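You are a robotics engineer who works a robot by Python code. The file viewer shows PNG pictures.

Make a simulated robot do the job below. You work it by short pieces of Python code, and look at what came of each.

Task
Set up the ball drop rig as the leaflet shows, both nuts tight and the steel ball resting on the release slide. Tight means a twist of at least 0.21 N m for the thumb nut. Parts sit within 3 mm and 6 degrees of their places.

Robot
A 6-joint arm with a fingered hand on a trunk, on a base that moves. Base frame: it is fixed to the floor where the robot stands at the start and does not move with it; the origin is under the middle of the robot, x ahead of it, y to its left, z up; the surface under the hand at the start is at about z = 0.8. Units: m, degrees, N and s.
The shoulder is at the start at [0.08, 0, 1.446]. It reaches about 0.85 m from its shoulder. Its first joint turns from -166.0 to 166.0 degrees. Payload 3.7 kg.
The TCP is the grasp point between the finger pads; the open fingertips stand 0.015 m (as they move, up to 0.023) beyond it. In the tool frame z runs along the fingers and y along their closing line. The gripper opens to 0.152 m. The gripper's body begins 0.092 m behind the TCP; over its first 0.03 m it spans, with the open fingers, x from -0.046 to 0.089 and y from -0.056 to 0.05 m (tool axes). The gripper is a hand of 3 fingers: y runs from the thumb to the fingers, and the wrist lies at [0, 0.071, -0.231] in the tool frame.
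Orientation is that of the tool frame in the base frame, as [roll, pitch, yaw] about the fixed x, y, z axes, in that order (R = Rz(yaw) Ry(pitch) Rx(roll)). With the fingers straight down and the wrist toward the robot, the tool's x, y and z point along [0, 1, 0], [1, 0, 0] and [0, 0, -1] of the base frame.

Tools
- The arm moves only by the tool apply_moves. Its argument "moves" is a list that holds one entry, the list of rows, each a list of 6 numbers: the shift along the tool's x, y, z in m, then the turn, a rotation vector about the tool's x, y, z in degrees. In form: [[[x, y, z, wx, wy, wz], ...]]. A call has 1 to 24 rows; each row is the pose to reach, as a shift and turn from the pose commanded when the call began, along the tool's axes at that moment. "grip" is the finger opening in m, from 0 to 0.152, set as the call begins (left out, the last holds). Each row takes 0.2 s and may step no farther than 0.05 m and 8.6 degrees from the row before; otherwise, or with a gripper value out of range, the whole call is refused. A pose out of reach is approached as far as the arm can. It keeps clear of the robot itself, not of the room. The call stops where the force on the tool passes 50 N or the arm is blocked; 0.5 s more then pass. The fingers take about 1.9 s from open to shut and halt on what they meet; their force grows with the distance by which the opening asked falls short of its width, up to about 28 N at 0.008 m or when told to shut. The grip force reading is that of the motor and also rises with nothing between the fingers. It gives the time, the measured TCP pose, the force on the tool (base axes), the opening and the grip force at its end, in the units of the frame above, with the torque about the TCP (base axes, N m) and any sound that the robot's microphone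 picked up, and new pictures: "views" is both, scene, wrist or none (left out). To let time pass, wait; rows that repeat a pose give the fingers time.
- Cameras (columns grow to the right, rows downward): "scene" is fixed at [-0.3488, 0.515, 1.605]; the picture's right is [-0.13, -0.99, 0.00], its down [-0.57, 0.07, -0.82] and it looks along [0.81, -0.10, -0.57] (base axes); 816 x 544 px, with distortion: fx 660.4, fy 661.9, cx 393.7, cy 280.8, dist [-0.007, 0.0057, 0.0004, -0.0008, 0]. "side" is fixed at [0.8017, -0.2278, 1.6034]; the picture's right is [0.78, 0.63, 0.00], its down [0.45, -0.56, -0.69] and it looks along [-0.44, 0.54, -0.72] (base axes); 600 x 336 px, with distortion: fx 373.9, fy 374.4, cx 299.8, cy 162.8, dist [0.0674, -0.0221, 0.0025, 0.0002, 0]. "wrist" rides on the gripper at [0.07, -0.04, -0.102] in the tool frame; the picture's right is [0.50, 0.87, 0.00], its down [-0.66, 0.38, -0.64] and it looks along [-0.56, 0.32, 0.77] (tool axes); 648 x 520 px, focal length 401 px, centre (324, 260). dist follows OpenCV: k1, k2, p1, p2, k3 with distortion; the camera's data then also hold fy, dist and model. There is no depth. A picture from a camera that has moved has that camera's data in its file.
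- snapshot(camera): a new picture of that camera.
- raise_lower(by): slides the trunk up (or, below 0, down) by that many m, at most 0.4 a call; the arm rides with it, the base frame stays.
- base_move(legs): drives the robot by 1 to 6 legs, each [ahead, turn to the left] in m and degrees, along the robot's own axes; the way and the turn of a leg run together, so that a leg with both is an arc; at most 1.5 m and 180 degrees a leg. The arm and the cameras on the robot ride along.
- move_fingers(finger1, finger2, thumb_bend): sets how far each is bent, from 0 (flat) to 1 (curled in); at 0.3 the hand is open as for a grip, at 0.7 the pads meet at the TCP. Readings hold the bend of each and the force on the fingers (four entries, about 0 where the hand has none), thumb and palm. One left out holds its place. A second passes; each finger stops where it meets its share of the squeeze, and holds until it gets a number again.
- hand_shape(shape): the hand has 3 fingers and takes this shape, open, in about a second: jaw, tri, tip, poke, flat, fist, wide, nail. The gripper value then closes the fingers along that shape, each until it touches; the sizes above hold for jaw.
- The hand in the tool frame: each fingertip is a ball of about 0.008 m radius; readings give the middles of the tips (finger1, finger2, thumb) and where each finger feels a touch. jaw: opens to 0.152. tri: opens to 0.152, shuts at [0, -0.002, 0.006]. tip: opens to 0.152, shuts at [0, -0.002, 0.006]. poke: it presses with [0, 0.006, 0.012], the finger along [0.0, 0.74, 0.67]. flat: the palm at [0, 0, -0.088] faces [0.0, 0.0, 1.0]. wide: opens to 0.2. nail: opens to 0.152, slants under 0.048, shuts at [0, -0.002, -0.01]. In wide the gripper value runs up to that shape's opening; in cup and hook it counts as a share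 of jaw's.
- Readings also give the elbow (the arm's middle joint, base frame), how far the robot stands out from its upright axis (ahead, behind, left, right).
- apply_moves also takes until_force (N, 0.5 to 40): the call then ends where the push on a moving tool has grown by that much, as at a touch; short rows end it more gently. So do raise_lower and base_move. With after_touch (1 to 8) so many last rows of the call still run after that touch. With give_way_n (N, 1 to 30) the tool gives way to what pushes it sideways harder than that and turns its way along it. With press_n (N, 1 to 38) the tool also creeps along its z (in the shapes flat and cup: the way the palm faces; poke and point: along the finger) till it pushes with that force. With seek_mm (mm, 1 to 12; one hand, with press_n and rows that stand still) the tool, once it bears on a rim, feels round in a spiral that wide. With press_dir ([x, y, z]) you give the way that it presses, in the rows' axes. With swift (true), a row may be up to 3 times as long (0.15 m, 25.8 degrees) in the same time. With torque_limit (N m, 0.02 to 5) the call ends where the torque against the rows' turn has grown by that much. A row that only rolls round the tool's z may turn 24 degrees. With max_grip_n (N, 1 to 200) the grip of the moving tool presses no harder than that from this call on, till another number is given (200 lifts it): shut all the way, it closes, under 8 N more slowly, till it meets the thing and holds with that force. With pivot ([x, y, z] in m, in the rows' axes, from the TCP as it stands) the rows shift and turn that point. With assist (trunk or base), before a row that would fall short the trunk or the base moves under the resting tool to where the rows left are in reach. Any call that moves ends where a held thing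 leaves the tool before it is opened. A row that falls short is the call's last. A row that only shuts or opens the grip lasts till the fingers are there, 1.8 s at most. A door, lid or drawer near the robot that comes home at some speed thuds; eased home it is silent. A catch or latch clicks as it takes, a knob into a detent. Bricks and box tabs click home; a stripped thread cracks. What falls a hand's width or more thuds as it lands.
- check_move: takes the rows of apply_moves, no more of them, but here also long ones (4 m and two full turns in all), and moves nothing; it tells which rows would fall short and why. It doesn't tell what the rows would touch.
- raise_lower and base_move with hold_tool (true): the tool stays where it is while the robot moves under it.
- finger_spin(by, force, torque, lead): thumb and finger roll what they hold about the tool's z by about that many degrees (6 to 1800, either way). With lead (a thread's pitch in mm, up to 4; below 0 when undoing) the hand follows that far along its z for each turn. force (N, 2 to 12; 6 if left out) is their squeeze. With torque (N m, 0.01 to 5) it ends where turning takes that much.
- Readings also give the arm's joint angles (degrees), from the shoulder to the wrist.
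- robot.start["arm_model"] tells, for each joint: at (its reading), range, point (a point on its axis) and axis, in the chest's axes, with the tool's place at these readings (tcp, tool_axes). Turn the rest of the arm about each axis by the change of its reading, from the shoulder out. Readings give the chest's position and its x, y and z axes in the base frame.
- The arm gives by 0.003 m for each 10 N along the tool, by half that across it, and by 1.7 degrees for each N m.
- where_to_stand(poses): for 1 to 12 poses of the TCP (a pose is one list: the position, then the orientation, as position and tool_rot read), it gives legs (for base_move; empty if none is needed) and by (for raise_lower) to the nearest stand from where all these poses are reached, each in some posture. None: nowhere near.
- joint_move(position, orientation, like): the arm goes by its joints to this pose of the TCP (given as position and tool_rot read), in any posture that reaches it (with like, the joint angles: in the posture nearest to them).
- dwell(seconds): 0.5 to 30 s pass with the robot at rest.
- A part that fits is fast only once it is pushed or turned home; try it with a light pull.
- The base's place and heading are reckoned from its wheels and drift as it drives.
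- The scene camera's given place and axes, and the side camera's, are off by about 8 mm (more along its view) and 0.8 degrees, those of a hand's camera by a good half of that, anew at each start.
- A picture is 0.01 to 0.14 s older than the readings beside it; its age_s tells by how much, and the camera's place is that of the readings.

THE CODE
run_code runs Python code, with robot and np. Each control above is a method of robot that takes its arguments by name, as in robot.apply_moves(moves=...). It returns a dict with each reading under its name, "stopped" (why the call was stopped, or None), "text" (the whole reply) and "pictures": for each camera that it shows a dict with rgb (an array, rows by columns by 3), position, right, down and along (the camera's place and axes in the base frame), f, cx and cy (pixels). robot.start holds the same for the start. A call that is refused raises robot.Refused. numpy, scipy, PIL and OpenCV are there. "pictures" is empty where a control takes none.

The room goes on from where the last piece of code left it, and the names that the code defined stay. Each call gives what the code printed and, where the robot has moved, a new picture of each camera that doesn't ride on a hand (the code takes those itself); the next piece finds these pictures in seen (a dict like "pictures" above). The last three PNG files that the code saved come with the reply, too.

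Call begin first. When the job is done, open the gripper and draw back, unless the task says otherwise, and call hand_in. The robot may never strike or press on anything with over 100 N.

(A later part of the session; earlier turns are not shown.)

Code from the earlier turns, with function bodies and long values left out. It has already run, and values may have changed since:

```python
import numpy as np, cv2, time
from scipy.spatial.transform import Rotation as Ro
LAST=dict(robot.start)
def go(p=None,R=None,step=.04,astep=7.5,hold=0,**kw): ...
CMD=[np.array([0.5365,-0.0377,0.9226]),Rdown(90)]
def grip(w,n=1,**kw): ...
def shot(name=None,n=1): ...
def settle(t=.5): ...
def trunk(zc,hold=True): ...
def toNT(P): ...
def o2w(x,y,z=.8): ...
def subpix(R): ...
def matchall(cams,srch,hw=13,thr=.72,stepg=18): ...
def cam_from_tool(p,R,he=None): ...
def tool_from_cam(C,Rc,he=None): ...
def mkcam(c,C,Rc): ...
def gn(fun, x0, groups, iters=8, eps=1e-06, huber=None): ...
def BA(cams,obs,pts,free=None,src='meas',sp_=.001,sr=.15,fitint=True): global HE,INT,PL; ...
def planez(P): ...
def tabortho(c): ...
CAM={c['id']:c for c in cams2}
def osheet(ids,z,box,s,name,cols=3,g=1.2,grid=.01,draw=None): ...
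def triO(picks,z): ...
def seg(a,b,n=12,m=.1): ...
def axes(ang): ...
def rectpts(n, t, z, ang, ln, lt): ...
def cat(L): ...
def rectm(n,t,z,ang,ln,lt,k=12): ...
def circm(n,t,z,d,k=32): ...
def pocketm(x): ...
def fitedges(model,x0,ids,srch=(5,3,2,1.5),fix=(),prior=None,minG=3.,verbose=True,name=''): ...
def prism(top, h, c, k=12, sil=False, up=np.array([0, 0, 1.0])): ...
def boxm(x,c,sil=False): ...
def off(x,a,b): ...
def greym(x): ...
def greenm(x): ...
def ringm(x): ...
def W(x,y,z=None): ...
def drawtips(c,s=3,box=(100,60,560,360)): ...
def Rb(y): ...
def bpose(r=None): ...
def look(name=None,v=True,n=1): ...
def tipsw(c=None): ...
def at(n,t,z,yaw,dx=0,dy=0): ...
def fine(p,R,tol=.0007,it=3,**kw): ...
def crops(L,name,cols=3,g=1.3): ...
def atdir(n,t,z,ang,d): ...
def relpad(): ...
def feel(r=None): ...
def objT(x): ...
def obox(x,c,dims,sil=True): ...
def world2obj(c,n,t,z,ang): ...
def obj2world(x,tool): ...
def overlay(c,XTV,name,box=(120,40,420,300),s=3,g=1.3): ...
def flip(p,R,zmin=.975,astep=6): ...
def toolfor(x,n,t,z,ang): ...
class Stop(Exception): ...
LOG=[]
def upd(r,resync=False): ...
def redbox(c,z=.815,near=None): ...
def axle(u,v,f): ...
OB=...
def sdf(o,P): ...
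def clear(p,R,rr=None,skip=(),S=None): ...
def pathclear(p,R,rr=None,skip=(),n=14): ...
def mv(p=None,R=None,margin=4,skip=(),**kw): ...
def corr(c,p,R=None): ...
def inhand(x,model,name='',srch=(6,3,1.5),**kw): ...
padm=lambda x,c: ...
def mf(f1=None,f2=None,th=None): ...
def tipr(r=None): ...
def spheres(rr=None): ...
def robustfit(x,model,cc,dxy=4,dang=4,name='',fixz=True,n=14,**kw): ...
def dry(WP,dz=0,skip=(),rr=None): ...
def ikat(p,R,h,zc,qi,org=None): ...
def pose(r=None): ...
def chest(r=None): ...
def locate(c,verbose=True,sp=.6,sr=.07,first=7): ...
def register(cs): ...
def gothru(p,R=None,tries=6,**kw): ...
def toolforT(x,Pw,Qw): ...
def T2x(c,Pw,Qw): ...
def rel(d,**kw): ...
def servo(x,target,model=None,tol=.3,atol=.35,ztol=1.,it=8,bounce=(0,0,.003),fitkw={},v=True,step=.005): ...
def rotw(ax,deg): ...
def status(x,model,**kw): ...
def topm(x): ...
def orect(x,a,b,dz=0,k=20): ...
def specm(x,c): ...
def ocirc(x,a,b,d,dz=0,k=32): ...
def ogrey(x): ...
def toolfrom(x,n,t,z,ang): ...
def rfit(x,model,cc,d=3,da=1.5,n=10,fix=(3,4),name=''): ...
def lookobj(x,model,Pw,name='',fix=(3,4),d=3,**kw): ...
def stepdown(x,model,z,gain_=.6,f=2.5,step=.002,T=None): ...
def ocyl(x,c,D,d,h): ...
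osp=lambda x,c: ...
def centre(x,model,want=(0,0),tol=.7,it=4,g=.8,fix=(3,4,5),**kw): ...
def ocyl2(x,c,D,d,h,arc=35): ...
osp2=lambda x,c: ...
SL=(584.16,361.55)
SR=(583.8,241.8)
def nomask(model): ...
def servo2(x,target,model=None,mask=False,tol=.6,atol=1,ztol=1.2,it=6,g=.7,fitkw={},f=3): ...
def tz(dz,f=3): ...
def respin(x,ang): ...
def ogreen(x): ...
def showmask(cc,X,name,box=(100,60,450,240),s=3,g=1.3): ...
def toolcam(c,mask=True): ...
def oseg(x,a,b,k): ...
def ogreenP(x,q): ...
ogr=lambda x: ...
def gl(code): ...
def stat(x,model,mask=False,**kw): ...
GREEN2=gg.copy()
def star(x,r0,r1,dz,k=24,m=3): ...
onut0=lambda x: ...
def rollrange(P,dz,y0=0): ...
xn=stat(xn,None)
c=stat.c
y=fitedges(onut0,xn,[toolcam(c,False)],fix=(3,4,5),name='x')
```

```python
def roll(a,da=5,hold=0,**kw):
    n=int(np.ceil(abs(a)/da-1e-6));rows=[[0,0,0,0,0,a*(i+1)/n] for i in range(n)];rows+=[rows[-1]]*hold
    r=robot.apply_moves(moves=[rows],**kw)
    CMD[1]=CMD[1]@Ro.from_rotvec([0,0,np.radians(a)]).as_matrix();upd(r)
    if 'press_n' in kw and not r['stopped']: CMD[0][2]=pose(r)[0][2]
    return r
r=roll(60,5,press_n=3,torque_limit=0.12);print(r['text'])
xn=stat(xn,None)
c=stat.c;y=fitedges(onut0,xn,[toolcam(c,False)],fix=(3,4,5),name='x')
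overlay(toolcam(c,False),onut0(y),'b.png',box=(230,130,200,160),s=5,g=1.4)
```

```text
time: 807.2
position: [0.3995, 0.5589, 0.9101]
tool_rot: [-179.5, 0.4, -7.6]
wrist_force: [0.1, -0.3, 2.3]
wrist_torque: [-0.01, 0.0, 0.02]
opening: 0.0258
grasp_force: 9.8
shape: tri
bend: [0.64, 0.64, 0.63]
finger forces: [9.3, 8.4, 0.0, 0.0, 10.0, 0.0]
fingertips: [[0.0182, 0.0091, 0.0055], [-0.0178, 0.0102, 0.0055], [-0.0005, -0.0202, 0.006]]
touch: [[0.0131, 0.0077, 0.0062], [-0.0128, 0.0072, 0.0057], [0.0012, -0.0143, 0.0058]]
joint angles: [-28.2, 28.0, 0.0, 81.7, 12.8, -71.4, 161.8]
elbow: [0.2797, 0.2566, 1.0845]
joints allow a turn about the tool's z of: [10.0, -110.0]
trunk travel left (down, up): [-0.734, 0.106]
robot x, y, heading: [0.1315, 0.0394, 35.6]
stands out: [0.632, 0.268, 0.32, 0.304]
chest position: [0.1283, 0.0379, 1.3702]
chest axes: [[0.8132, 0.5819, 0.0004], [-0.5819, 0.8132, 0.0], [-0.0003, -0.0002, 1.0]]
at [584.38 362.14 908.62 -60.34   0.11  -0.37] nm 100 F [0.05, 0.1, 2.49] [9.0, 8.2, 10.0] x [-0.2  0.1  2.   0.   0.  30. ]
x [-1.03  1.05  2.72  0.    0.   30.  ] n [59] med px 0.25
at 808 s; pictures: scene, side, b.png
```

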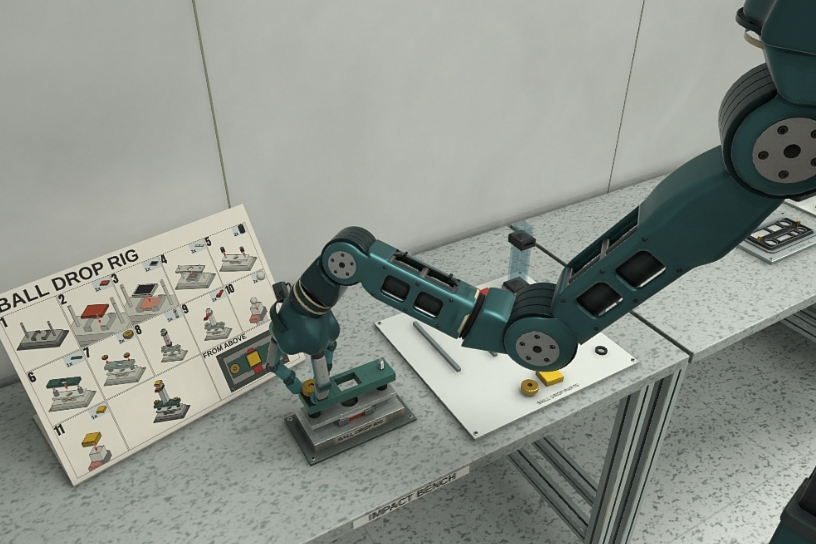

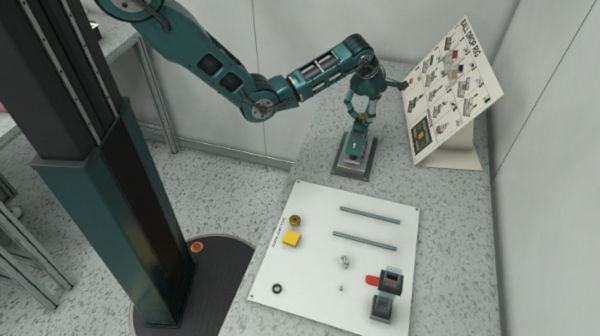

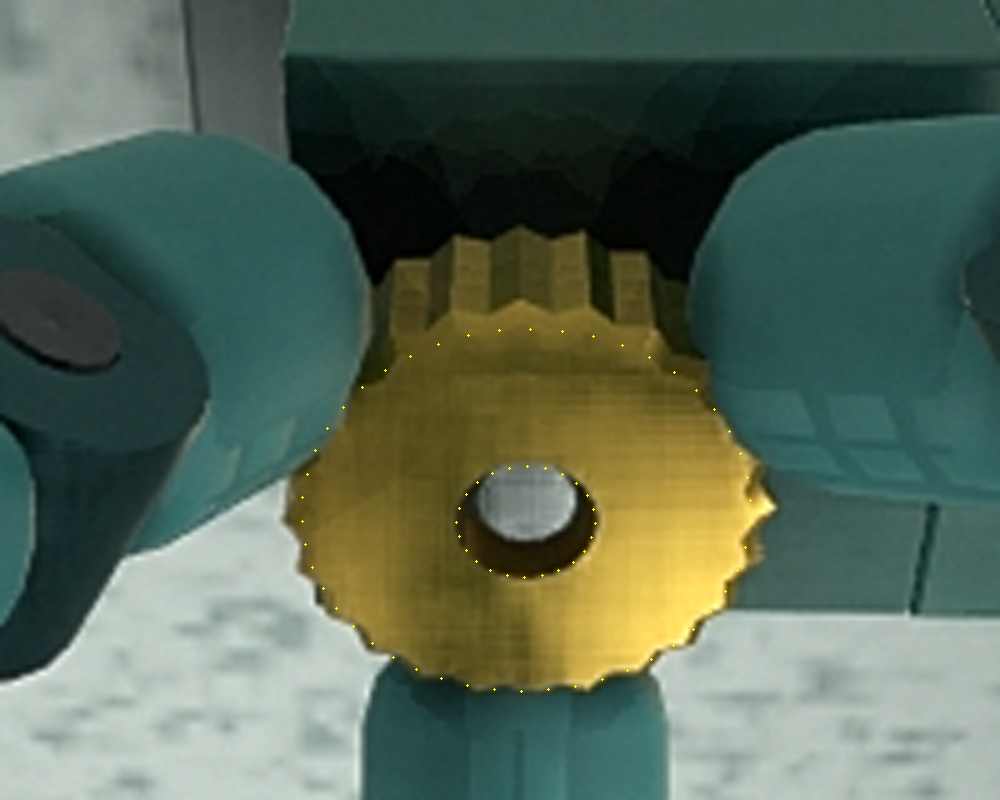

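```python
def nutz(c,S_,z0):
    f_=fitedges(lambda v:cat([circm(S_[0],S_[1],v[0],8.55,24),circm(S_[0],S_[1],v[0],27.7,48)]),[z0],[c],srch=(3,2,1.5),verbose=False)
    return f_[0]
NZ={}
def stroke(S_,y0,y1,tl=.10,da=6,g=10,press=2,close=True):
    key=S_;grip(0.044)
    z=NZ[key]
    # wind back, 1 mm up
    r=go(CMD[0]+[0,0,.0005],Rb(y0),astep=8.5)
    if r['stopped']: feel();raise Stop(r['stopped'])
    for k in range(3):
        c=look(v=False);assert c['nm']>=15,c['nm']
        z=nutz(c,S_,z);NZ[key]=z
        e=toNT(c['tool'][0])*1000-np.array([S_[0],S_[1],z+2.5])
        if np.hypot(*e[:2])<1.0 and abs(e[2])<1.1: break
        if k<2: go(CMD[0]-W(*(e*.8)))
    stroke.c=c
    grip(0,max_grip_n=g)
    ff=LAST['finger forces'];F0=LAST['wrist_force']
    if not close: print('z',round(z,2),'e',np.round(e,1),'ff',ff[:2]+ff[4:5],F0);return
    kw=dict(press_n=press) if press else {}
    ya=bpose()[1];r=roll(y0-y1,da,torque_limit=tl,**kw)
    print('z',round(z,2),'e',np.round(e,1),'ff',ff[:2]+ff[4:5],'turned',round(ya-bpose()[1],1),'F',r['wrist_force'],'T',r['wrist_torque'],r['stopped'] or '',r.get('sound',''))
    return r
NZ[SL]=nutz(c,SL,908.7);print(NZ)
for k in range(3):
    r=stroke(SL,55,-30)
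    if r['stopped']: break
overlay(stroke.c,cat([circm(*SL,NZ[SL],8.55,24),circm(*SL,NZ[SL],27.7,48)]),'b.png',box=(230,130,200,160),s=5,g=1.4)
```

```text
{(584.16, 361.55): np.float64(909.2765836599085)}
z 909.42 e [ 0.2  0.  -0.9] ff [8.6, 7.6, 9.3] turned 85.2 F [0.4, 1.6, 1.7] T [-0.01, 0.02, 0.04]  
z 909.05 e [ 0.3 -0.  -1.1] ff [5.7, 4.4, 6.1] turned 85.0 F [0.1, 1.8, 2.6] T [0.01, 0.0, 0.02]  
z 908.73 e [ 0.3 -0.  -1. ] ff [6.5, 5.9, 7.7] turned 85.0 F [-0.1, 0.7, 2.4] T [0.02, -0.01, 0.03]
at 839 s; pictures: scene, side, b.png
```

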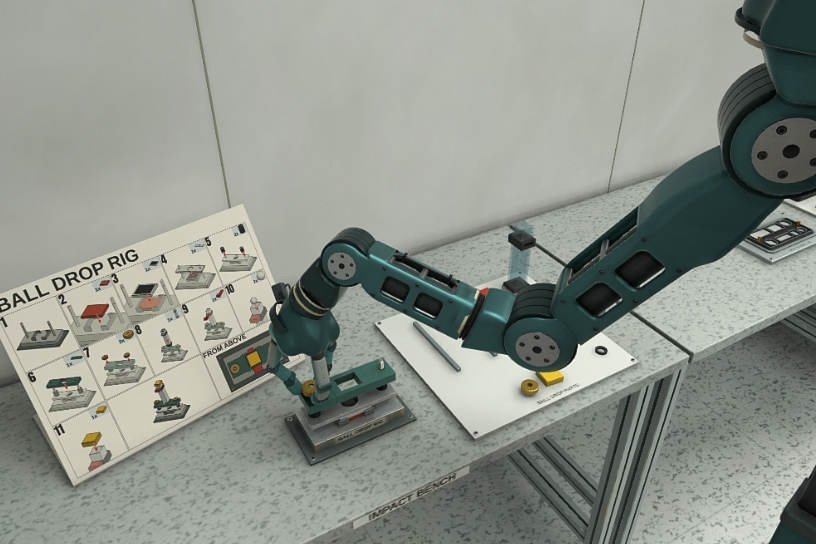

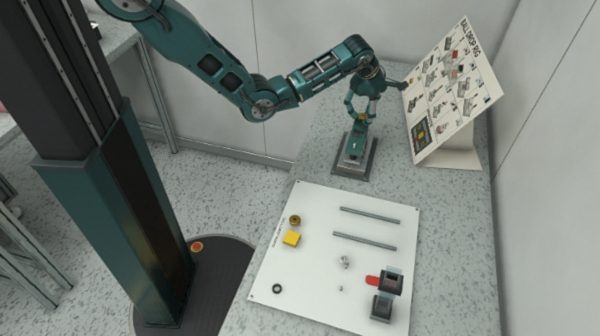

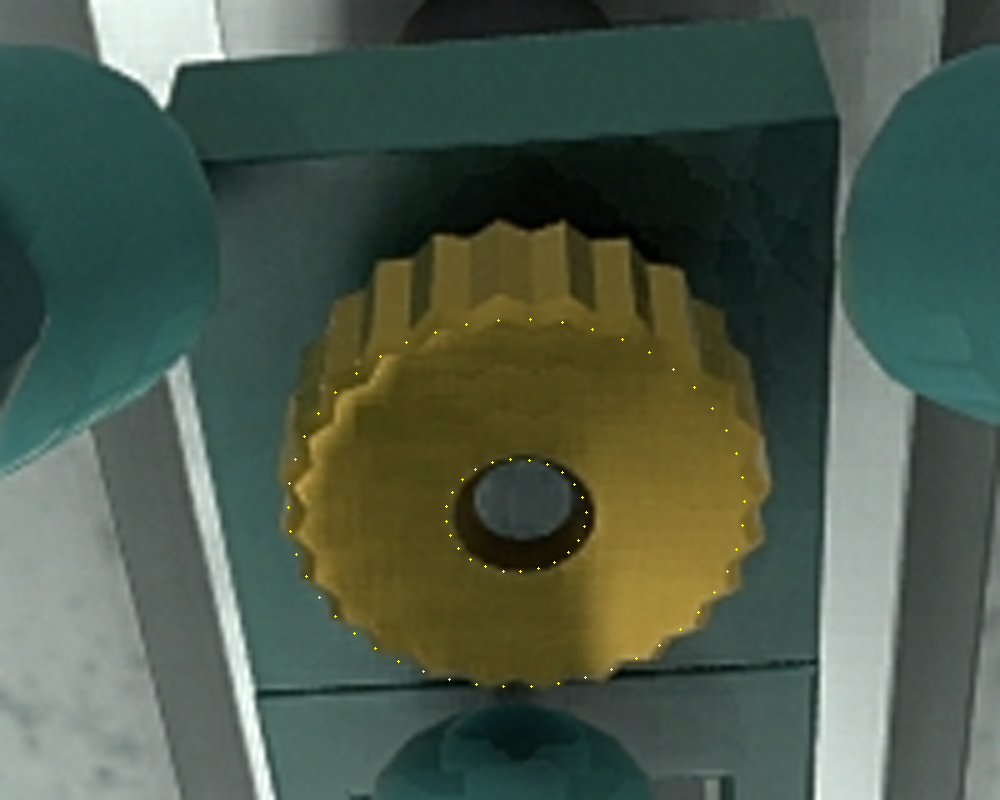

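```python
for k in range(12):
    r=stroke(SL,55,-30,da=5)
    if r['stopped']: break
feel()
c=look();print(nutz(c,SL,NZ[SL]))
overlay(c,cat([circm(*SL,NZ[SL],8.55,24),circm(*SL,NZ[SL],27.7,48)]),'b.png',box=(230,130,200,160),s=5,g=1.4)
```

```text
z 908.66 e [-0.  -0.8 -0. ] ff [5.3, 4.4, 5.5] turned 85.3 F [-2.3, 1.8, 2.3] T [0.03, 0.04, 0.02]  
z 908.21 e [-0.2  0.3 -0.3] ff [8.8, 8.2, 10.7] turned 85.0 F [-0.6, 2.8, 2.3] T [0.07, 0.03, 0.03]  
z 908.04 e [-0.6  0.1 -0.9] ff [5.4, 5.6, 5.4] turned 85.3 F [0.7, 2.7, 2.0] T [0.01, 0.01, 0.02]  
z 907.58 e [ 0.7 -0.3 -0.1] ff [6.7, 6.1, 6.8] turned 85.0 F [-1.4, -0.7, 1.8] T [0.02, -0.02, 0.02]  
z 907.35 e [-0.7 -0.  -0.9] ff [5.4, 5.3, 4.9] turned 84.8 F [-0.2, 1.5, 2.7] T [0.0, 0.01, 0.01]  
z 907.08 e [-0.3  0.3 -0.5] ff [7.4, 7.4, 7.4] turned 84.9 F [0.0, 1.9, 3.0] T [0.01, 0.04, 0.04]  
z 906.73 e [-0.5 -0.  -0.2] ff [5.9, 5.6, 4.8] turned 84.7 F [0.8, 0.5, 1.8] T [-0.05, 0.0, 0.02]  
z 906.45 e [0.4 0.5 0.4] ff [8.6, 8.8, 6.3] turned 85.2 F [2.6, -1.0, 1.7] T [0.01, -0.01, 0.02]  
z 906.12 e [ 0.3 -0.1 -0.4] ff [9.8, 9.5, 8.1] turned 84.9 F [0.6, -0.5, 0.6] T [0.01, -0.01, -0.04]  
z 905.78 e [ 0.   0.1 -0.9] ff [6.3, 5.4, 6.2] turned 84.9 F [-0.5, 0.6, 2.5] T [-0.02, 0.03, 0.04]  
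z 905.49 e [-0.4 -0.5 -0.6] ff [5.2, 5.8, 8.0] turned 84.9 F [-0.9, 3.2, 1.0] T [0.06, 0.03, 0.02]  
z 905.07 e [-2.8 -3.2 -0.3] ff [3.1, 3.1, 2.7] turned 85.3 F [-4.8, 6.0, 2.0] T [0.11, 0.01, 0.05]  
t 974.1 bp [580.1 364.7 906.1] -31.3 F [-4.8, 6.0, 2.0] T [0.11, 0.01, 0.05] open 0.026 gf 9.3 ff [7.3, 7.7, 12.2, 0.0] 
   tips [[21.3, 11.9, 5.0], [-12.9, 7.0, 6.1], [-1.1, -20.1, 5.9]] touch [[0.0165, 0.0091, 0.0046], [-0.0079, 0.0063, 0.0066], [0.0017, -0.0148, 0.0058]]  
id 295 n 267 px 0.044 true-meas [ 0.3  -0.24  0.11 -0.11 -0.07  0.03] true-cmd [-1.9 -1.7  0.1]
904.7794167562038
at 975 s; hardest force stop 54 N; pictures: scene, side, b.png
```

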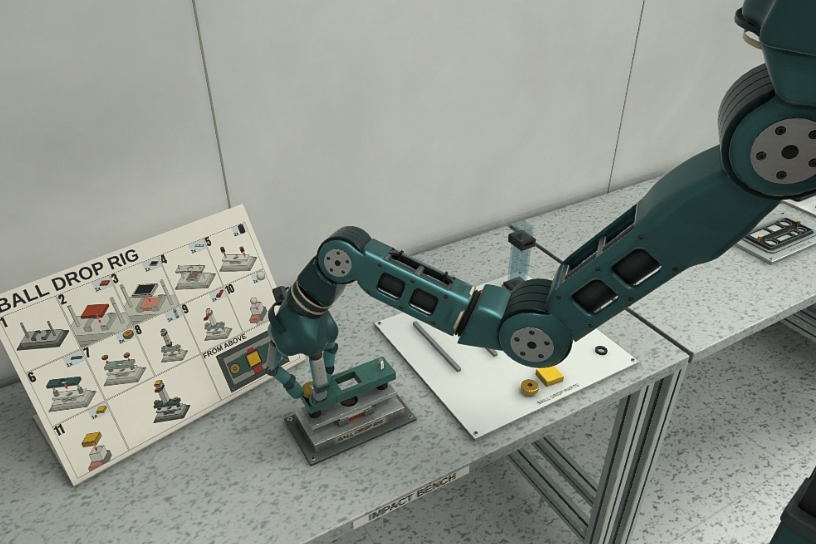

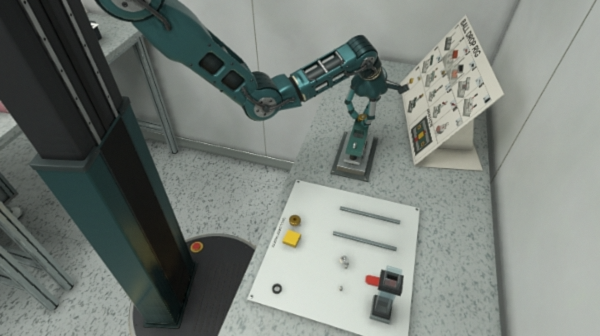

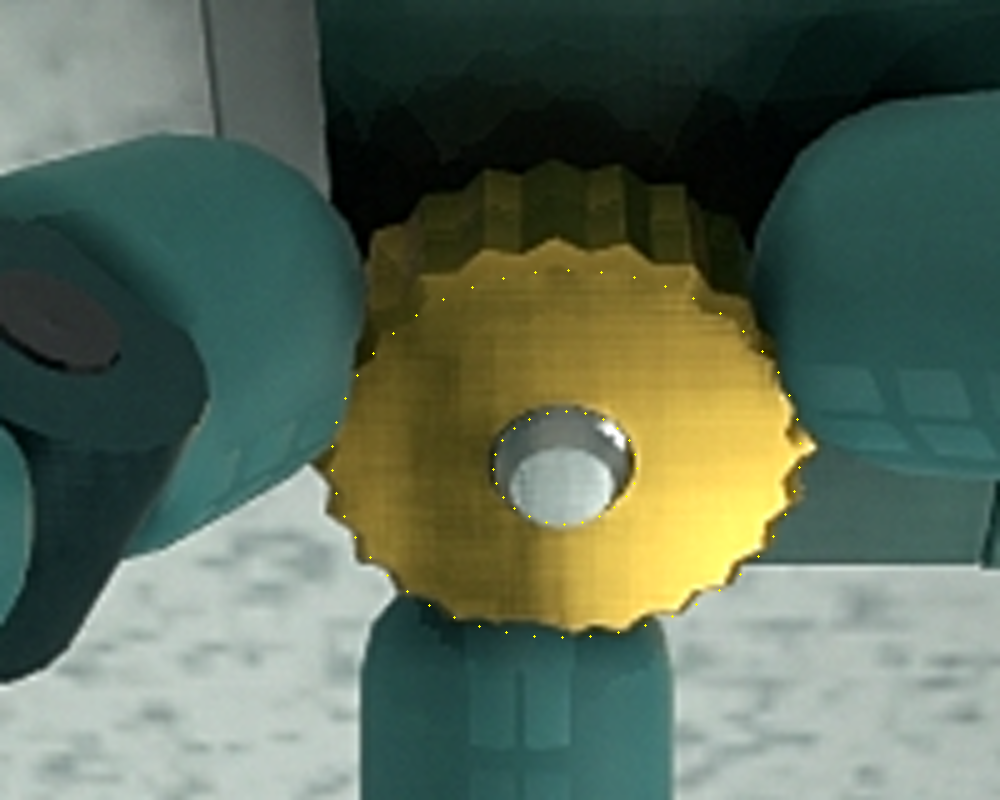

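```python
for r_ in LOG[-22:]:
    print(r_['time'],np.round(toNT(np.array(r_['position']))*1000,1),np.round(r_['tool_rot'],1),'F',r_['wrist_force'],'op',r_['opening'],'ff',r_['finger forces'][:2]+r_['finger forces'][4:],np.round(r_['joint angles']).tolist(),round(r_['chest position'][2],4),r_['stopped'] or '',r_.get('sound',''))
print([ (r_['time'],r_['stopped']) for r_ in LOG[-140:] if r_['stopped']])
```

```text
942.9 [583.8 362.4 905.4] [180.   -0.1  77.6] F [0.9, -0.4, 1.0] op 0.0436 ff [0.0, 0.2, 0.1, 0.0] [-24.0, 46.0, 0.0, 46.0, 39.0, -104.0, 77.0] 1.3703  
943.4 [583.4 362.4 907.1] [180.   -0.1  77.6] F [-1.1, 0.1, 0.3] op 0.0436 ff [0.0, 0.0, 0.0, 0.0] [-24.0, 46.0, 0.0, 46.0, 39.0, -104.0, 77.0] 1.3703  
943.9 [583.3 362.4 906.9] [180.    0.   77.5] F [0.4, -1.0, 1.1] op 0.0436 ff [0.1, 0.1, 0.0, 0.1] [-24.0, 46.0, 0.0, 46.0, 39.0, -104.0, 77.0] 1.3703  
945.2 [583.6 362.8 906.8] [180.    0.   77.5] F [-0.1, -0.3, 0.2] op 0.0248 ff [6.3, 5.4, 6.2, 0.0] [-24.0, 46.0, 0.0, 46.0, 39.0, -104.0, 77.0] 1.3702  
949.1 [583.6 363.  905.2] [179.8   0.2  -7.4] F [-0.5, 0.6, 2.5] op 0.0253 ff [9.6, 8.6, 9.9, 0.0] [-28.0, 28.0, 0.0, 81.0, 13.0, -71.0, 161.0] 1.3703  
950.6 [583.5 362.2 904.4] [179.7   0.3  -7.3] F [-0.4, 0.3, -0.3] op 0.0464 ff [0.5, 0.0, 0.0, 0.1] [-28.0, 28.0, 0.0, 81.0, 13.0, -71.0, 161.0] 1.3702  
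953.1 [583.4 364.4 906. ] [-179.9   -0.3   77.4] F [-0.2, 0.4, 0.3] op 0.0446 ff [0.1, 0.0, 0.1, 0.0] [-23.0, 46.0, 0.0, 46.0, 39.0, -104.0, 77.0] 1.3703  
953.6 [583.5 364.2 906.1] [-179.8   -0.1   77.3] F [0.2, -0.1, 0.3] op 0.0446 ff [0.0, 0.1, 0.1, 0.1] [-23.0, 46.0, 0.0, 46.0, 39.0, -104.0, 77.0] 1.3703  
954.1 [582.6 361.  906.9] [-179.8   -0.1   77.3] F [0.3, 0.0, 0.4] op 0.0446 ff [0.0, 0.0, 0.0, 0.1] [-23.0, 46.0, 0.0, 47.0, 39.0, -104.0, 78.0] 1.3703  
954.6 [582.7 361.1 907. ] [-179.8   -0.1   77.3] F [-0.3, 0.0, 0.8] op 0.0446 ff [0.0, 0.1, 0.0, 0.0] [-23.0, 46.0, 0.0, 47.0, 39.0, -104.0, 78.0] 1.3703  
956.1 [582.1 363.5 908.1] [-179.8   -0.1   77.3] F [-1.5, 1.1, -0.2] op 0.0249 ff [5.2, 5.8, 8.0, 0.1] [-23.0, 46.0, 0.0, 47.0, 39.0, -104.0, 78.0] 1.3693  
960.0 [583.8 364.3 905.5] [-179.9    0.3   -7.6] F [-0.9, 3.2, 1.0] op 0.0241 ff [8.2, 8.7, 11.6, 0.1] [-28.0, 28.0, 0.0, 81.0, 13.0, -71.0, 162.0] 1.3694  
961.6 [583.6 364.2 905.2] [-179.9    0.4   -7.7] F [0.2, -0.4, 0.6] op 0.045 ff [0.0, 0.0, 0.1, 0.1] [-28.0, 28.0, 0.0, 81.0, 13.0, -71.0, 162.0] 1.3694  
964.1 [562.4 366.3 904.8] [-178.2    1.2   76.5] F [-36.7, -6.8, 4.0] op 0.047 ff [9.1, 41.5, 0.0, 0.0] [-24.0, 45.0, 0.0, 47.0, 41.0, -104.0, 80.0] 1.3694  
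964.6 [562.5 366.6 905. ] [-178.     1.3   76.5] F [-35.9, -5.4, 2.8] op 0.0468 ff [13.5, 42.4, 0.0, 0.1] [-24.0, 45.0, 0.0, 47.0, 41.0, -104.0, 80.0] 1.3693  
965.4 [570.5 373.8 902. ] [-175.3    2.5   76.3] F [-17.3, 5.2, 4.0] op 0.0433 ff [16.4, 14.5, 0.0, 0.1] [-24.0, 48.0, 0.0, 42.0, 43.0, -103.0, 79.0] 1.3685 stopped in row 1: the force on the tool passed its limit at 54 N (the readings are from after the stop); the commanded pose is now the measured one 
965.9 [570.  372.9 904.2] [-176.3    2.1   77.3] F [-4.7, 8.7, 1.0] op 0.0442 ff [8.3, 3.4, 0.0, 0.0] [-24.0, 48.0, 0.0, 41.0, 42.0, -103.0, 78.0] 1.3705  
966.6 [580.9 358.6 908.4] [-176.5    2.5   76.8] F [0.4, 0.0, -0.6] op 0.0467 ff [0.3, 0.0, 0.0, 0.0] [-22.0, 50.0, 0.0, 39.0, 41.0, -104.0, 76.0] 1.371  
967.1 [580.  359.7 908. ] [-176.8    2.5   76.7] F [0.5, -0.7, -0.1] op 0.0464 ff [0.1, 0.1, 0.1, 0.1] [-22.0, 49.0, 0.0, 40.0, 41.0, -104.0, 77.0] 1.3711  
968.6 [579.5 359.4 908. ] [-176.8    2.5   76.7] F [0.1, -0.9, 0.4] op 0.0256 ff [3.1, 3.1, 2.7, 0.1] [-22.0, 49.0, 0.0, 40.0, 41.0, -104.0, 77.0] 1.371  
974.1 [578.8 365.5 906.1] [178.7   3.5  -8.6] F [-4.8, 6.0, 2.0] op 0.026 ff [7.3, 7.7, 12.2, 0.0] [-27.0, 29.0, 0.0, 79.0, 15.0, -72.0, 163.0] 1.3696  
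974.7 [578.8 365.4 906.1] [178.7   3.5  -8.6] F [-5.1, 7.6, 2.4] op 0.026 ff [7.4, 7.6, 12.3, 0.0] [-27.0, 29.0, 0.0, 79.0, 15.0, -72.0, 163.0] 1.3696  
[(803.8, 'the force on the tool changed by as much as was asked; the commanded pose is now the measured one'), (965.4, 'stopped in row 1: the force on the tool passed its limit at 54 N (the readings are from after the stop); the commanded pose is now the measured one')]
at 975 s; pictures: none, as the robot has not moved
```

```python
grip(0.05);feel()
upd(LAST,True)
r=go(CMD[0]+[0,0,.012],until_force=5);feel()
mv(W(595,330,965),Rb(-30))
grip(.11)
mv(W(600,302,965),Rb(-30))
c=look('a.png')
g2=fitedges(greenm,GREEN2,[c],fix=(4,5,6,7,8),name='green');print(np.round(GREEN2,2))
overlay(c,greenm(g2),'b.png',box=(100,30,450,280))
```

```text
t 977.2 bp [580.9 365.9 907.3] -31.2 F [-0.26, 0.36, 1.04] T [-0.06, -0.08, 0.0] open 0.0548 gf 0.0 ff [2.1, 0.0, 0.0, 0.0] 
   tips [[36.5, 21.2, 6.5], [-29.0, 17.8, 6.3], [-0.3, -33.0, 5.9]] touch [[0.0384, 0.0177, 0.0151], None, None]  
t 978.2 bp [582.4 358.5 916.5] -31.3 F [-0.6, -0.4, -0.8] T [0.04, 0.04, 0.02] open 0.0501 gf 0.1 ff [0.0, 0.0, 0.0, 0.0] 
   tips [[29.5, 16.6, 5.9], [-29.0, 17.8, 6.3], [-0.3, -33.0, 5.9]] touch None  
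id 296 n 157 px 0.026 true-meas [-0.51 -0.39  0.98 -0.06 -0.03  0.1 ] true-cmd [ 3.2 -6.3 -1.8]
green [584.28 300.57 889.04  -0.17   9.42  28.91  43.83 150.01  34.67] n [77] med px 0.28
[582.98 302.21 889.95  -0.32   9.42  28.91  43.83 150.01  34.67]
at 982 s; pictures: scene, side, a.png, b.png
```

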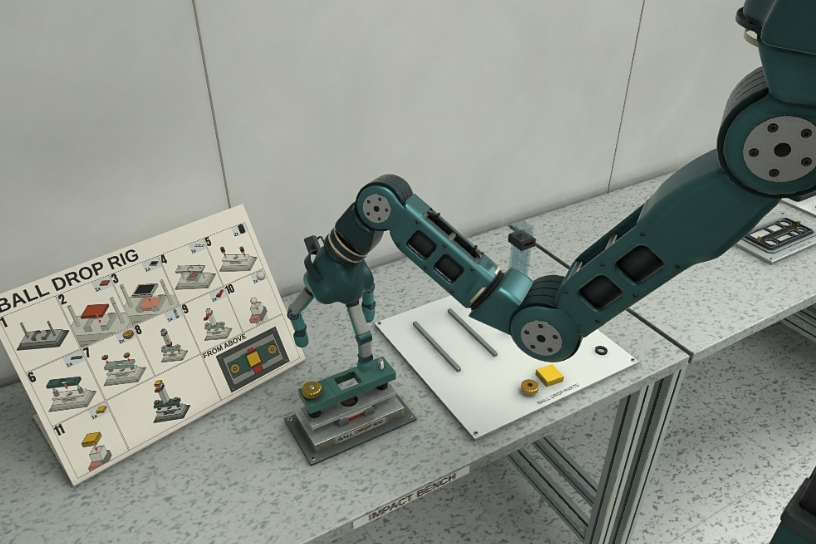

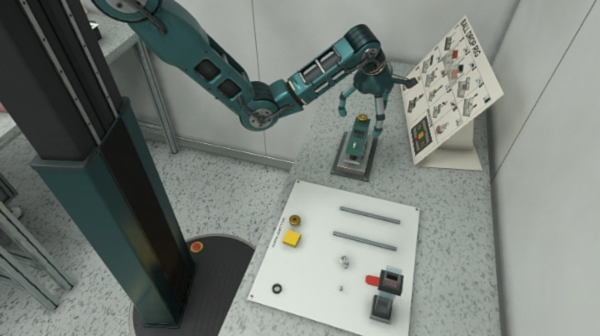

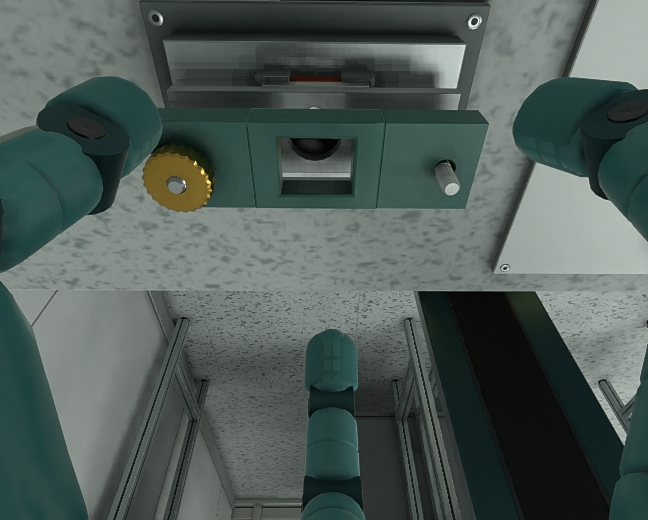

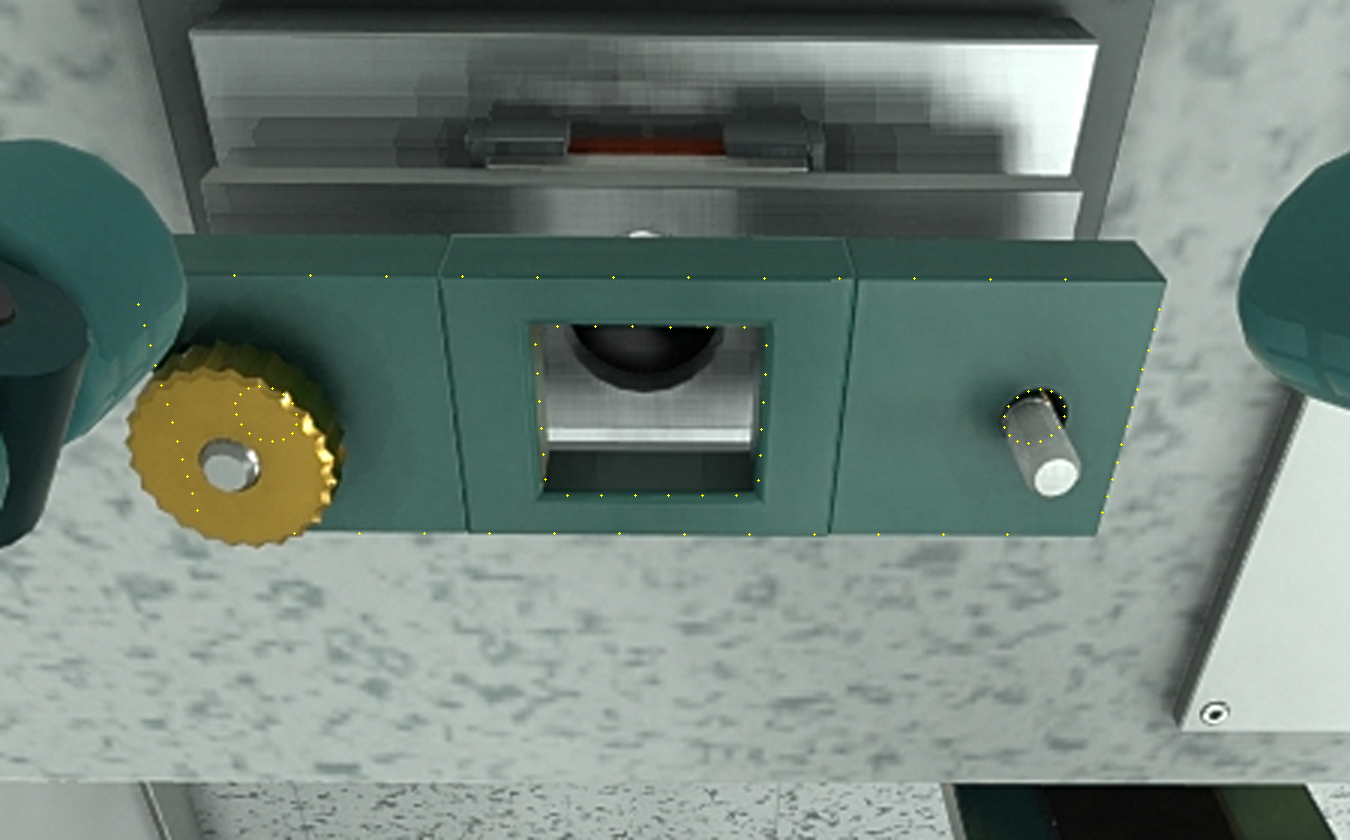

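```python
upd(LAST,True)
def bridgepose(c):
    x=world2obj(c,584,301.3,889.6,-.2);cc=toolcam(c,'geo')
    m_=lambda x: cat([orect(x,43.6,150,k=40),oseg(x,(21.9,-70,-16),(21.9,70,-16),40)])
    x=fitedges(m_,x,[cc],srch=(4,2,1.5),verbose=False);return obj2world(x,c['tool'])
for i in (243,296): print(i,np.round(bridgepose(CAM[i]),2))
OB['nutL']=('c',*SL,30,890,908)
trunk(1.44)
grip(0.046)
mv(W(500,40,960),Rb(-20))
for yw in (-60,-40,-20,0,10): print(yw,clear(W(482.4,11,826),Rb(yw),skip=('nut2',)))
```

```text
243 [583.13 302.27 890.08  -0.34  -0.33   0.04]
296 [584.88 301.55 890.61  -0.12  -0.55   0.54]
-60 [('cap', -10.4), ('railR', 60.9), ('railL', 71.9), ('ball', 107.0)]
-40 [('cap', -8.4), ('railR', 72.1), ('railL', 74.1), ('ball', 108.3)]
-20 [('cap', -2.1), ('railR', 68.0), ('railL', 83.7), ('ball', 95.1)]
0 [('cap', 8.1), ('railR', 55.1), ('ball', 88.8), ('railL', 96.1)]
10 [('cap', 11.3), ('railR', 50.6), ('ball', 89.2), ('railL', 95.5)]
at 987 s; pictures: scene, side
```

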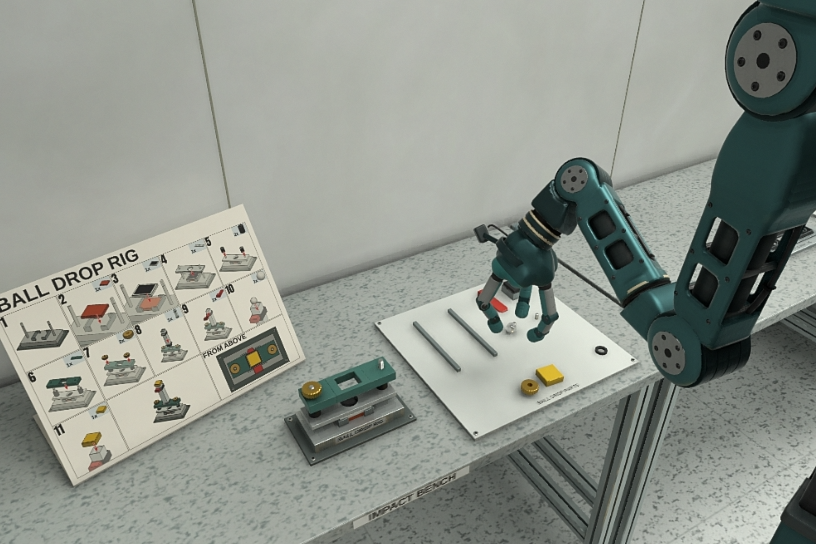

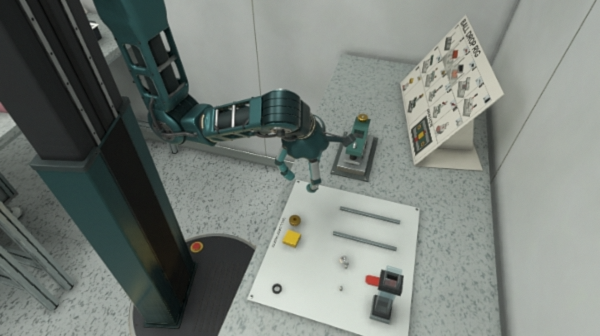

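```python
dry([(W(482.4,11,900),Rb(-15)),(W(482.4,11,860),Rb(0)),(W(482.4,11,826),Rb(0))],skip=('nut2',))
mv(W(482.4,11,900),Rb(-15));mv(W(482.4,11,858),Rb(0))
c=look('a.png')
if c['nm']<12: c['tool']=c['meas']
cc=toolcam(c,False)
x=rfit(world2obj(c,482.4,11,823.7,0),onut0,cc,fix=(2,3,4,5),name='nut2',da=0);print(np.round(obj2world(x,c['tool']),2))
overlay(cc,onut0(x),'b.png',box=(240,90,180,140),s=6,g=1.1)
```

```text
[482.  11. 900.] [  27.   -6.  111.   41. -101.  101.] [('cap', 64.5), ('railR', 100.1), ('railL', 116.1)]
[482.  11. 860.] [  26.   -4.  100.   40. -104.   84.] [('cap', 28.6), ('railR', 70.7), ('ball', 101.7)]
[482.  11. 826.] [ 26.  -3.  92.  39. -98.  79.] [('cap', 8.1), ('railR', 55.1), ('ball', 88.8)]
id 297 few matches 0
nut2 [ 0.89  1.83 36.1  -0.1  -0.1   0.26] inl 46
[483.19  11.9  823.7   -0.53  -0.    -0.  ]
at 989 s; pictures: scene, side, a.png, b.png
```

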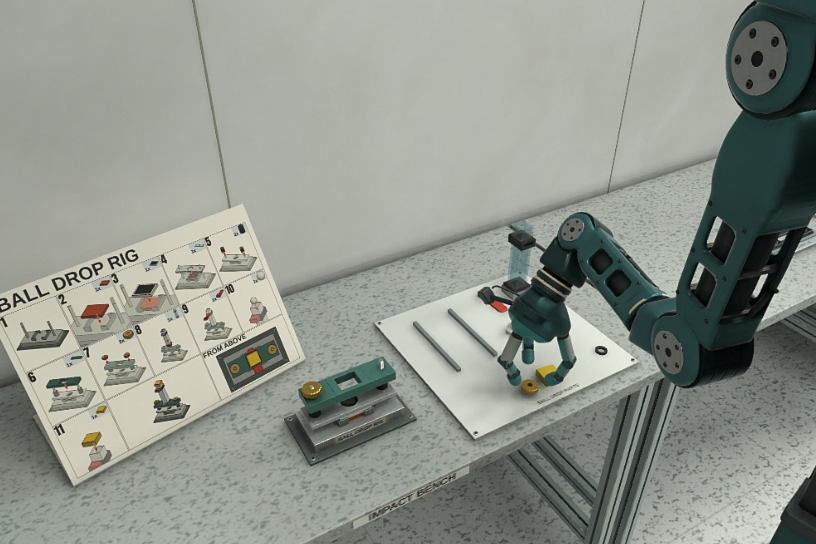

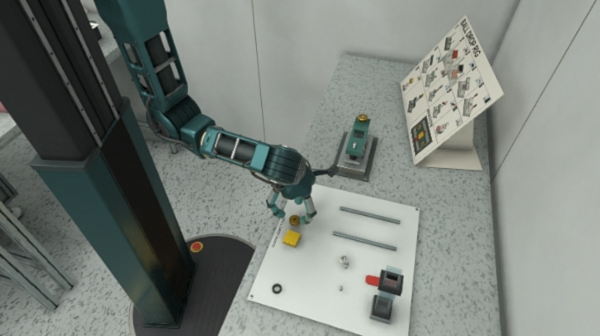

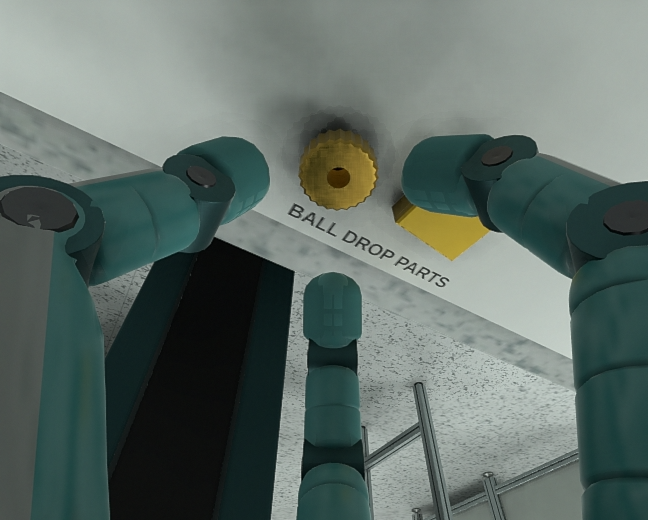

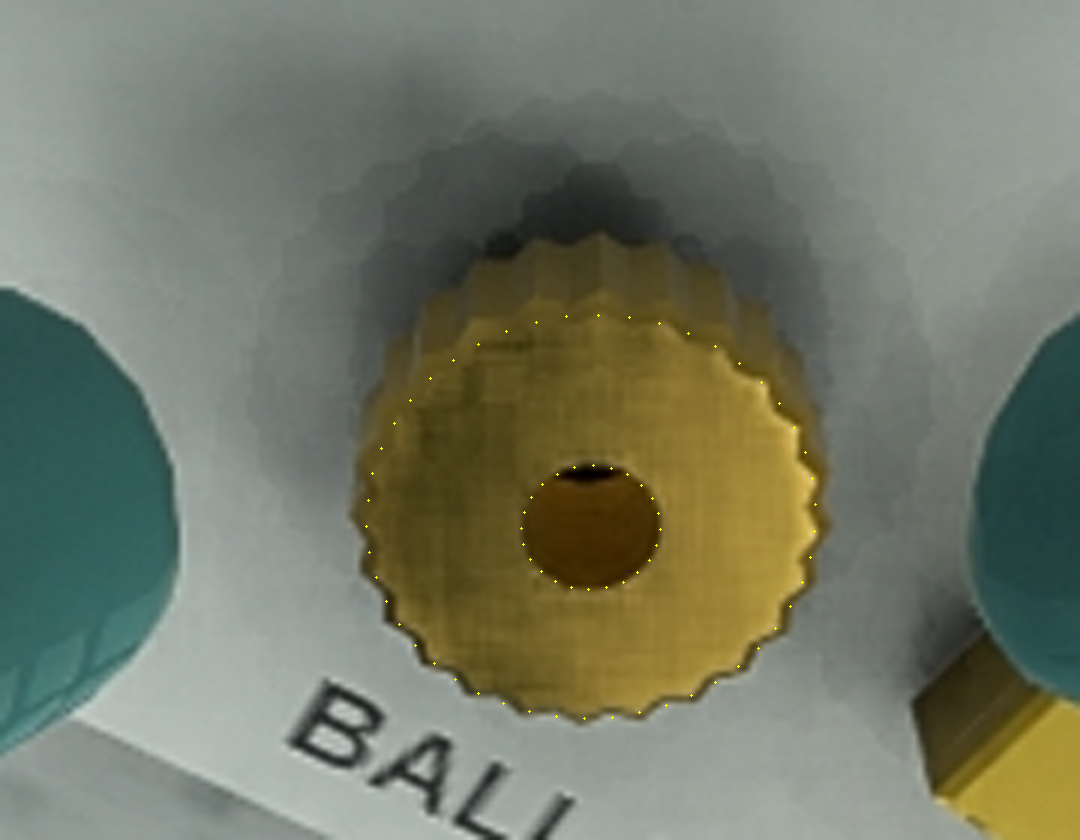

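```python
pn=CMD[0]+CMD[1]@np.r_[x[:2],x[2]-3.2]/1000
r=mv(pn,margin=1,skip=('nut2',),until_force=3,step=.008);feel()
settle();c=shot();cc=toolcam(c,False);zt=bpose()[0][2]-823.7
x=rfit(np.r_[0,0,zt,0,0,0],onut0,cc,fix=(2,3,4,5),name='pre',da=0)
x=centre(x,onut0,want=(.3,0),fix=(2,3,4,5),mask=False)
feel();assert bpose()[0][2]<827.6
grip(0.0,max_grip_n=10);settle();feel();zt=bpose()[0][2]-823.7
r=go(CMD[0]+[0,0,.010],step=.003);settle();feel()
c=shot();cc=toolcam(c,False)
x=rfit(np.r_[0,0,zt,0,0,0],onut0,cc,fix=(3,4,5),name='lift',da=0,d=1.5)
xn=fitedges(onut0,np.r_[0,0,zt,0,0,0],[cc],fix=(2,3,4,5),name='z fixed')
overlay(cc,onut0(xn),'b.png',box=(230,150,200,160),s=5,g=1.1)
```

```text
t 990.8 bp [481.5   9.5 826.1] -0.3 F [-0.1, 0.3, 0.5] T [-0.01, -0.01, 0.02] open 0.0444 gf 0.1 ff [0.1, 0.0, 0.0, 0.0] 
   tips [[27.0, 16.2, 7.5], [-27.4, 16.6, 6.8], [0.0, -31.6, 5.6]] touch None  
pre [ 1.4  -1.59  2.8   0.    0.   23.5 ] inl 52
c [-0.53  0.21  2.8   0.    0.   54.85] inl 50
c [ 0.16  0.22  2.8   0.    0.   67.78] inl 50
t 993.4 bp [482.   11.5 825.4] -0.3 F [0.18, -0.3, 0.14] T [0.01, -0.01, 0.0] open 0.0444 gf 0.1 ff [0.0, 0.0, 0.0, 0.1] 
   tips [[27.0, 16.2, 7.5], [-27.4, 16.6, 6.8], [0.0, -31.6, 5.6]] touch None  
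t 995.3 bp [482.   11.5 825.2] -0.3 F [0.16, 0.49, 0.07] T [0.04, 0.01, 0.02] open 0.0257 gf 10.1 ff [9.4, 9.5, 9.0, 0.1] 
   tips [[18.3, 9.6, 6.7], [-17.3, 10.1, 5.8], [0.3, -20.8, 6.5]] touch [[0.0132, 0.0071, 0.0062], [-0.0118, 0.0082, 0.006], [-0.001, -0.0146, 0.0052]]  
t 997.1 bp [483.4  13.2 835.2] -0.3 F [0.03, 0.02, -0.58] T [-0.01, 0.0, -0.03] open 0.0258 gf 10.1 ff [9.4, 9.5, 8.9, 0.0] 
   tips [[18.3, 9.6, 6.7], [-17.3, 10.1, 5.8], [0.3, -20.8, 6.5]] touch [[0.0131, 0.007, 0.0057], [-0.0116, 0.0079, 0.0066], [-0.001, -0.0151, 0.0056]]  
lift [-0.67  0.49  2.89  0.    0.   25.02] inl 60
z fixed [ 0.19 -0.14  1.5   0.    0.    0.  ] n [66] med px 0.26
at 997 s; pictures: scene, side, b.png
```

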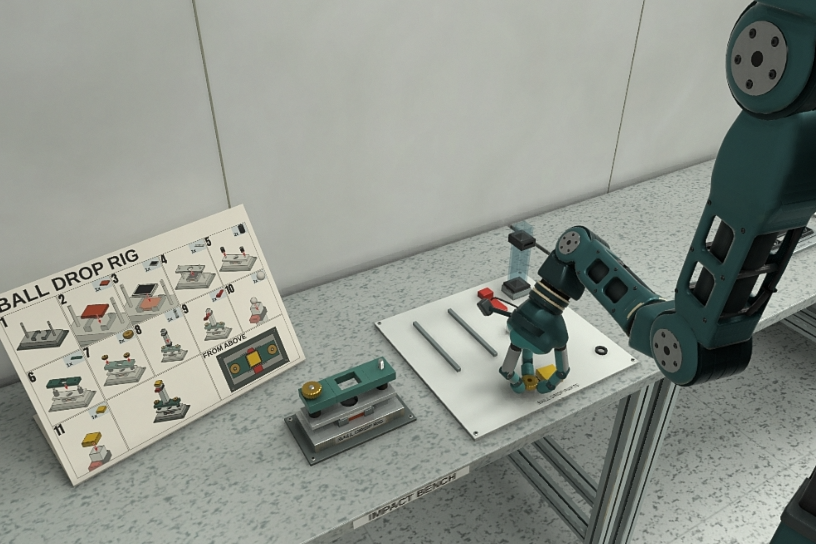

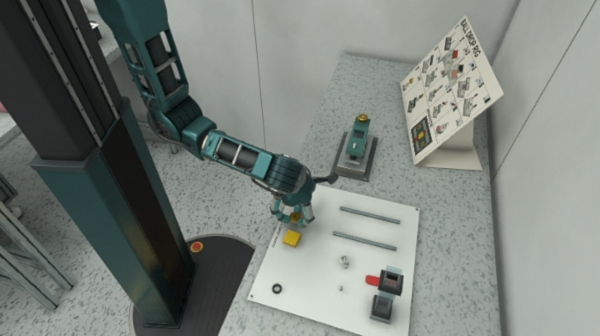

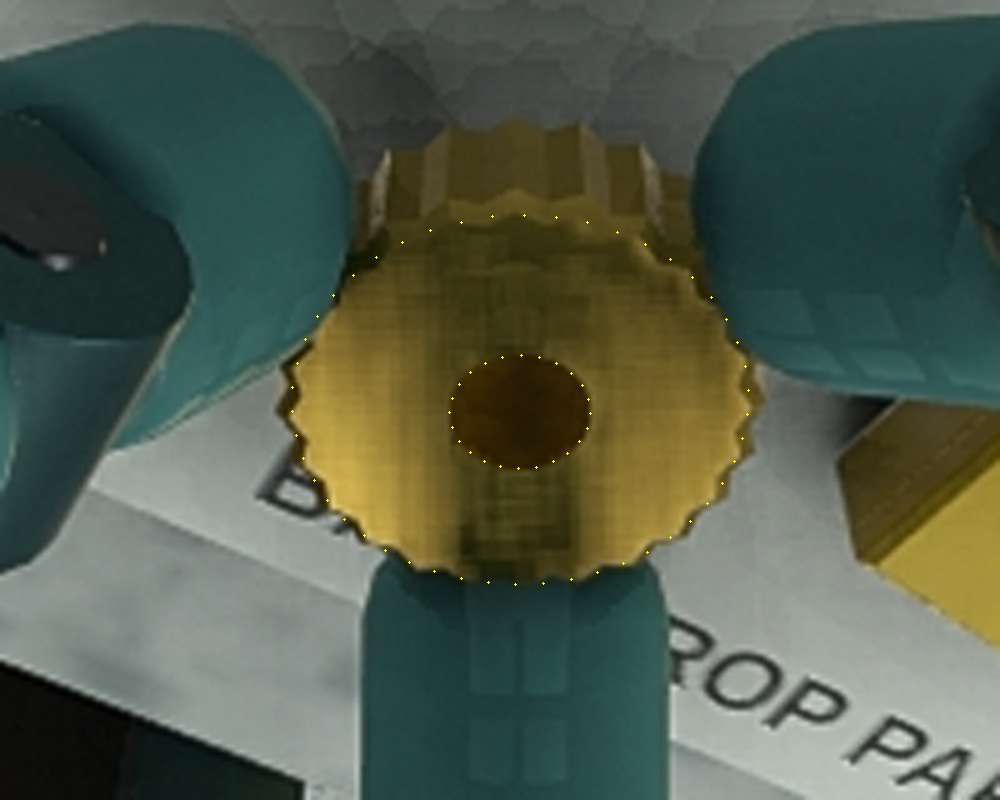

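```python
xn=fitedges(onut0,np.r_[0,0,2,0,0,30],[cc],fix=(2,3,4,5),name='z fixed');OB.pop('nut2',None)
mv(W(490,15,870),step=.03)
mv(W(545,140,950),Rb(-5),step=.03)
trunk(1.46)
print(rollrange(W(*SR,912),-.016))
mv(W(*SR,942),Rb(30),step=.03)
xn,e=servo2(xn,(*SR,926.5,0),None,tol=.45,g=.55,ztol=1.5,it=9)
c=servo2.c;y=fitedges(onut0,xn,[toolcam(c,False)],fix=(2,3,4,5),name='z fixed')
overlay(c,[cat([circm(*SR,890.5,8),circm(*SR,907.4,8)])],'b.png',box=(180,60,300,260),s=3,g=1.3)
```

```text
z fixed [-0.12  0.06  2.    0.    0.   30.  ] n [69] med px 0.35
[(60, [-12.0, 33.0, 57.0, 35.0, -112.0, 62.0]), (-45, [-17.0, 13.0, 90.0, 11.0, -64.0, 164.0])]
0 err [ 0.99 -0.11 12.99  0.02] tilt [0.07 0.18] nm 202 x [-0.1  0.1  2.   0.   0.  30. ] F [-0.12, -0.16, -0.15]
1 err [-0.13  0.16  0.28 -0.02] tilt [0.04 0.16] nm 183 x [-0.1  0.1  2.   0.   0.  30. ] F [0.08, 0.01, -0.8]
z fixed [-0.19  0.21  2.    0.    0.   30.  ] n [63] med px 0.27
at 1004 s; pictures: scene, side, b.png
```

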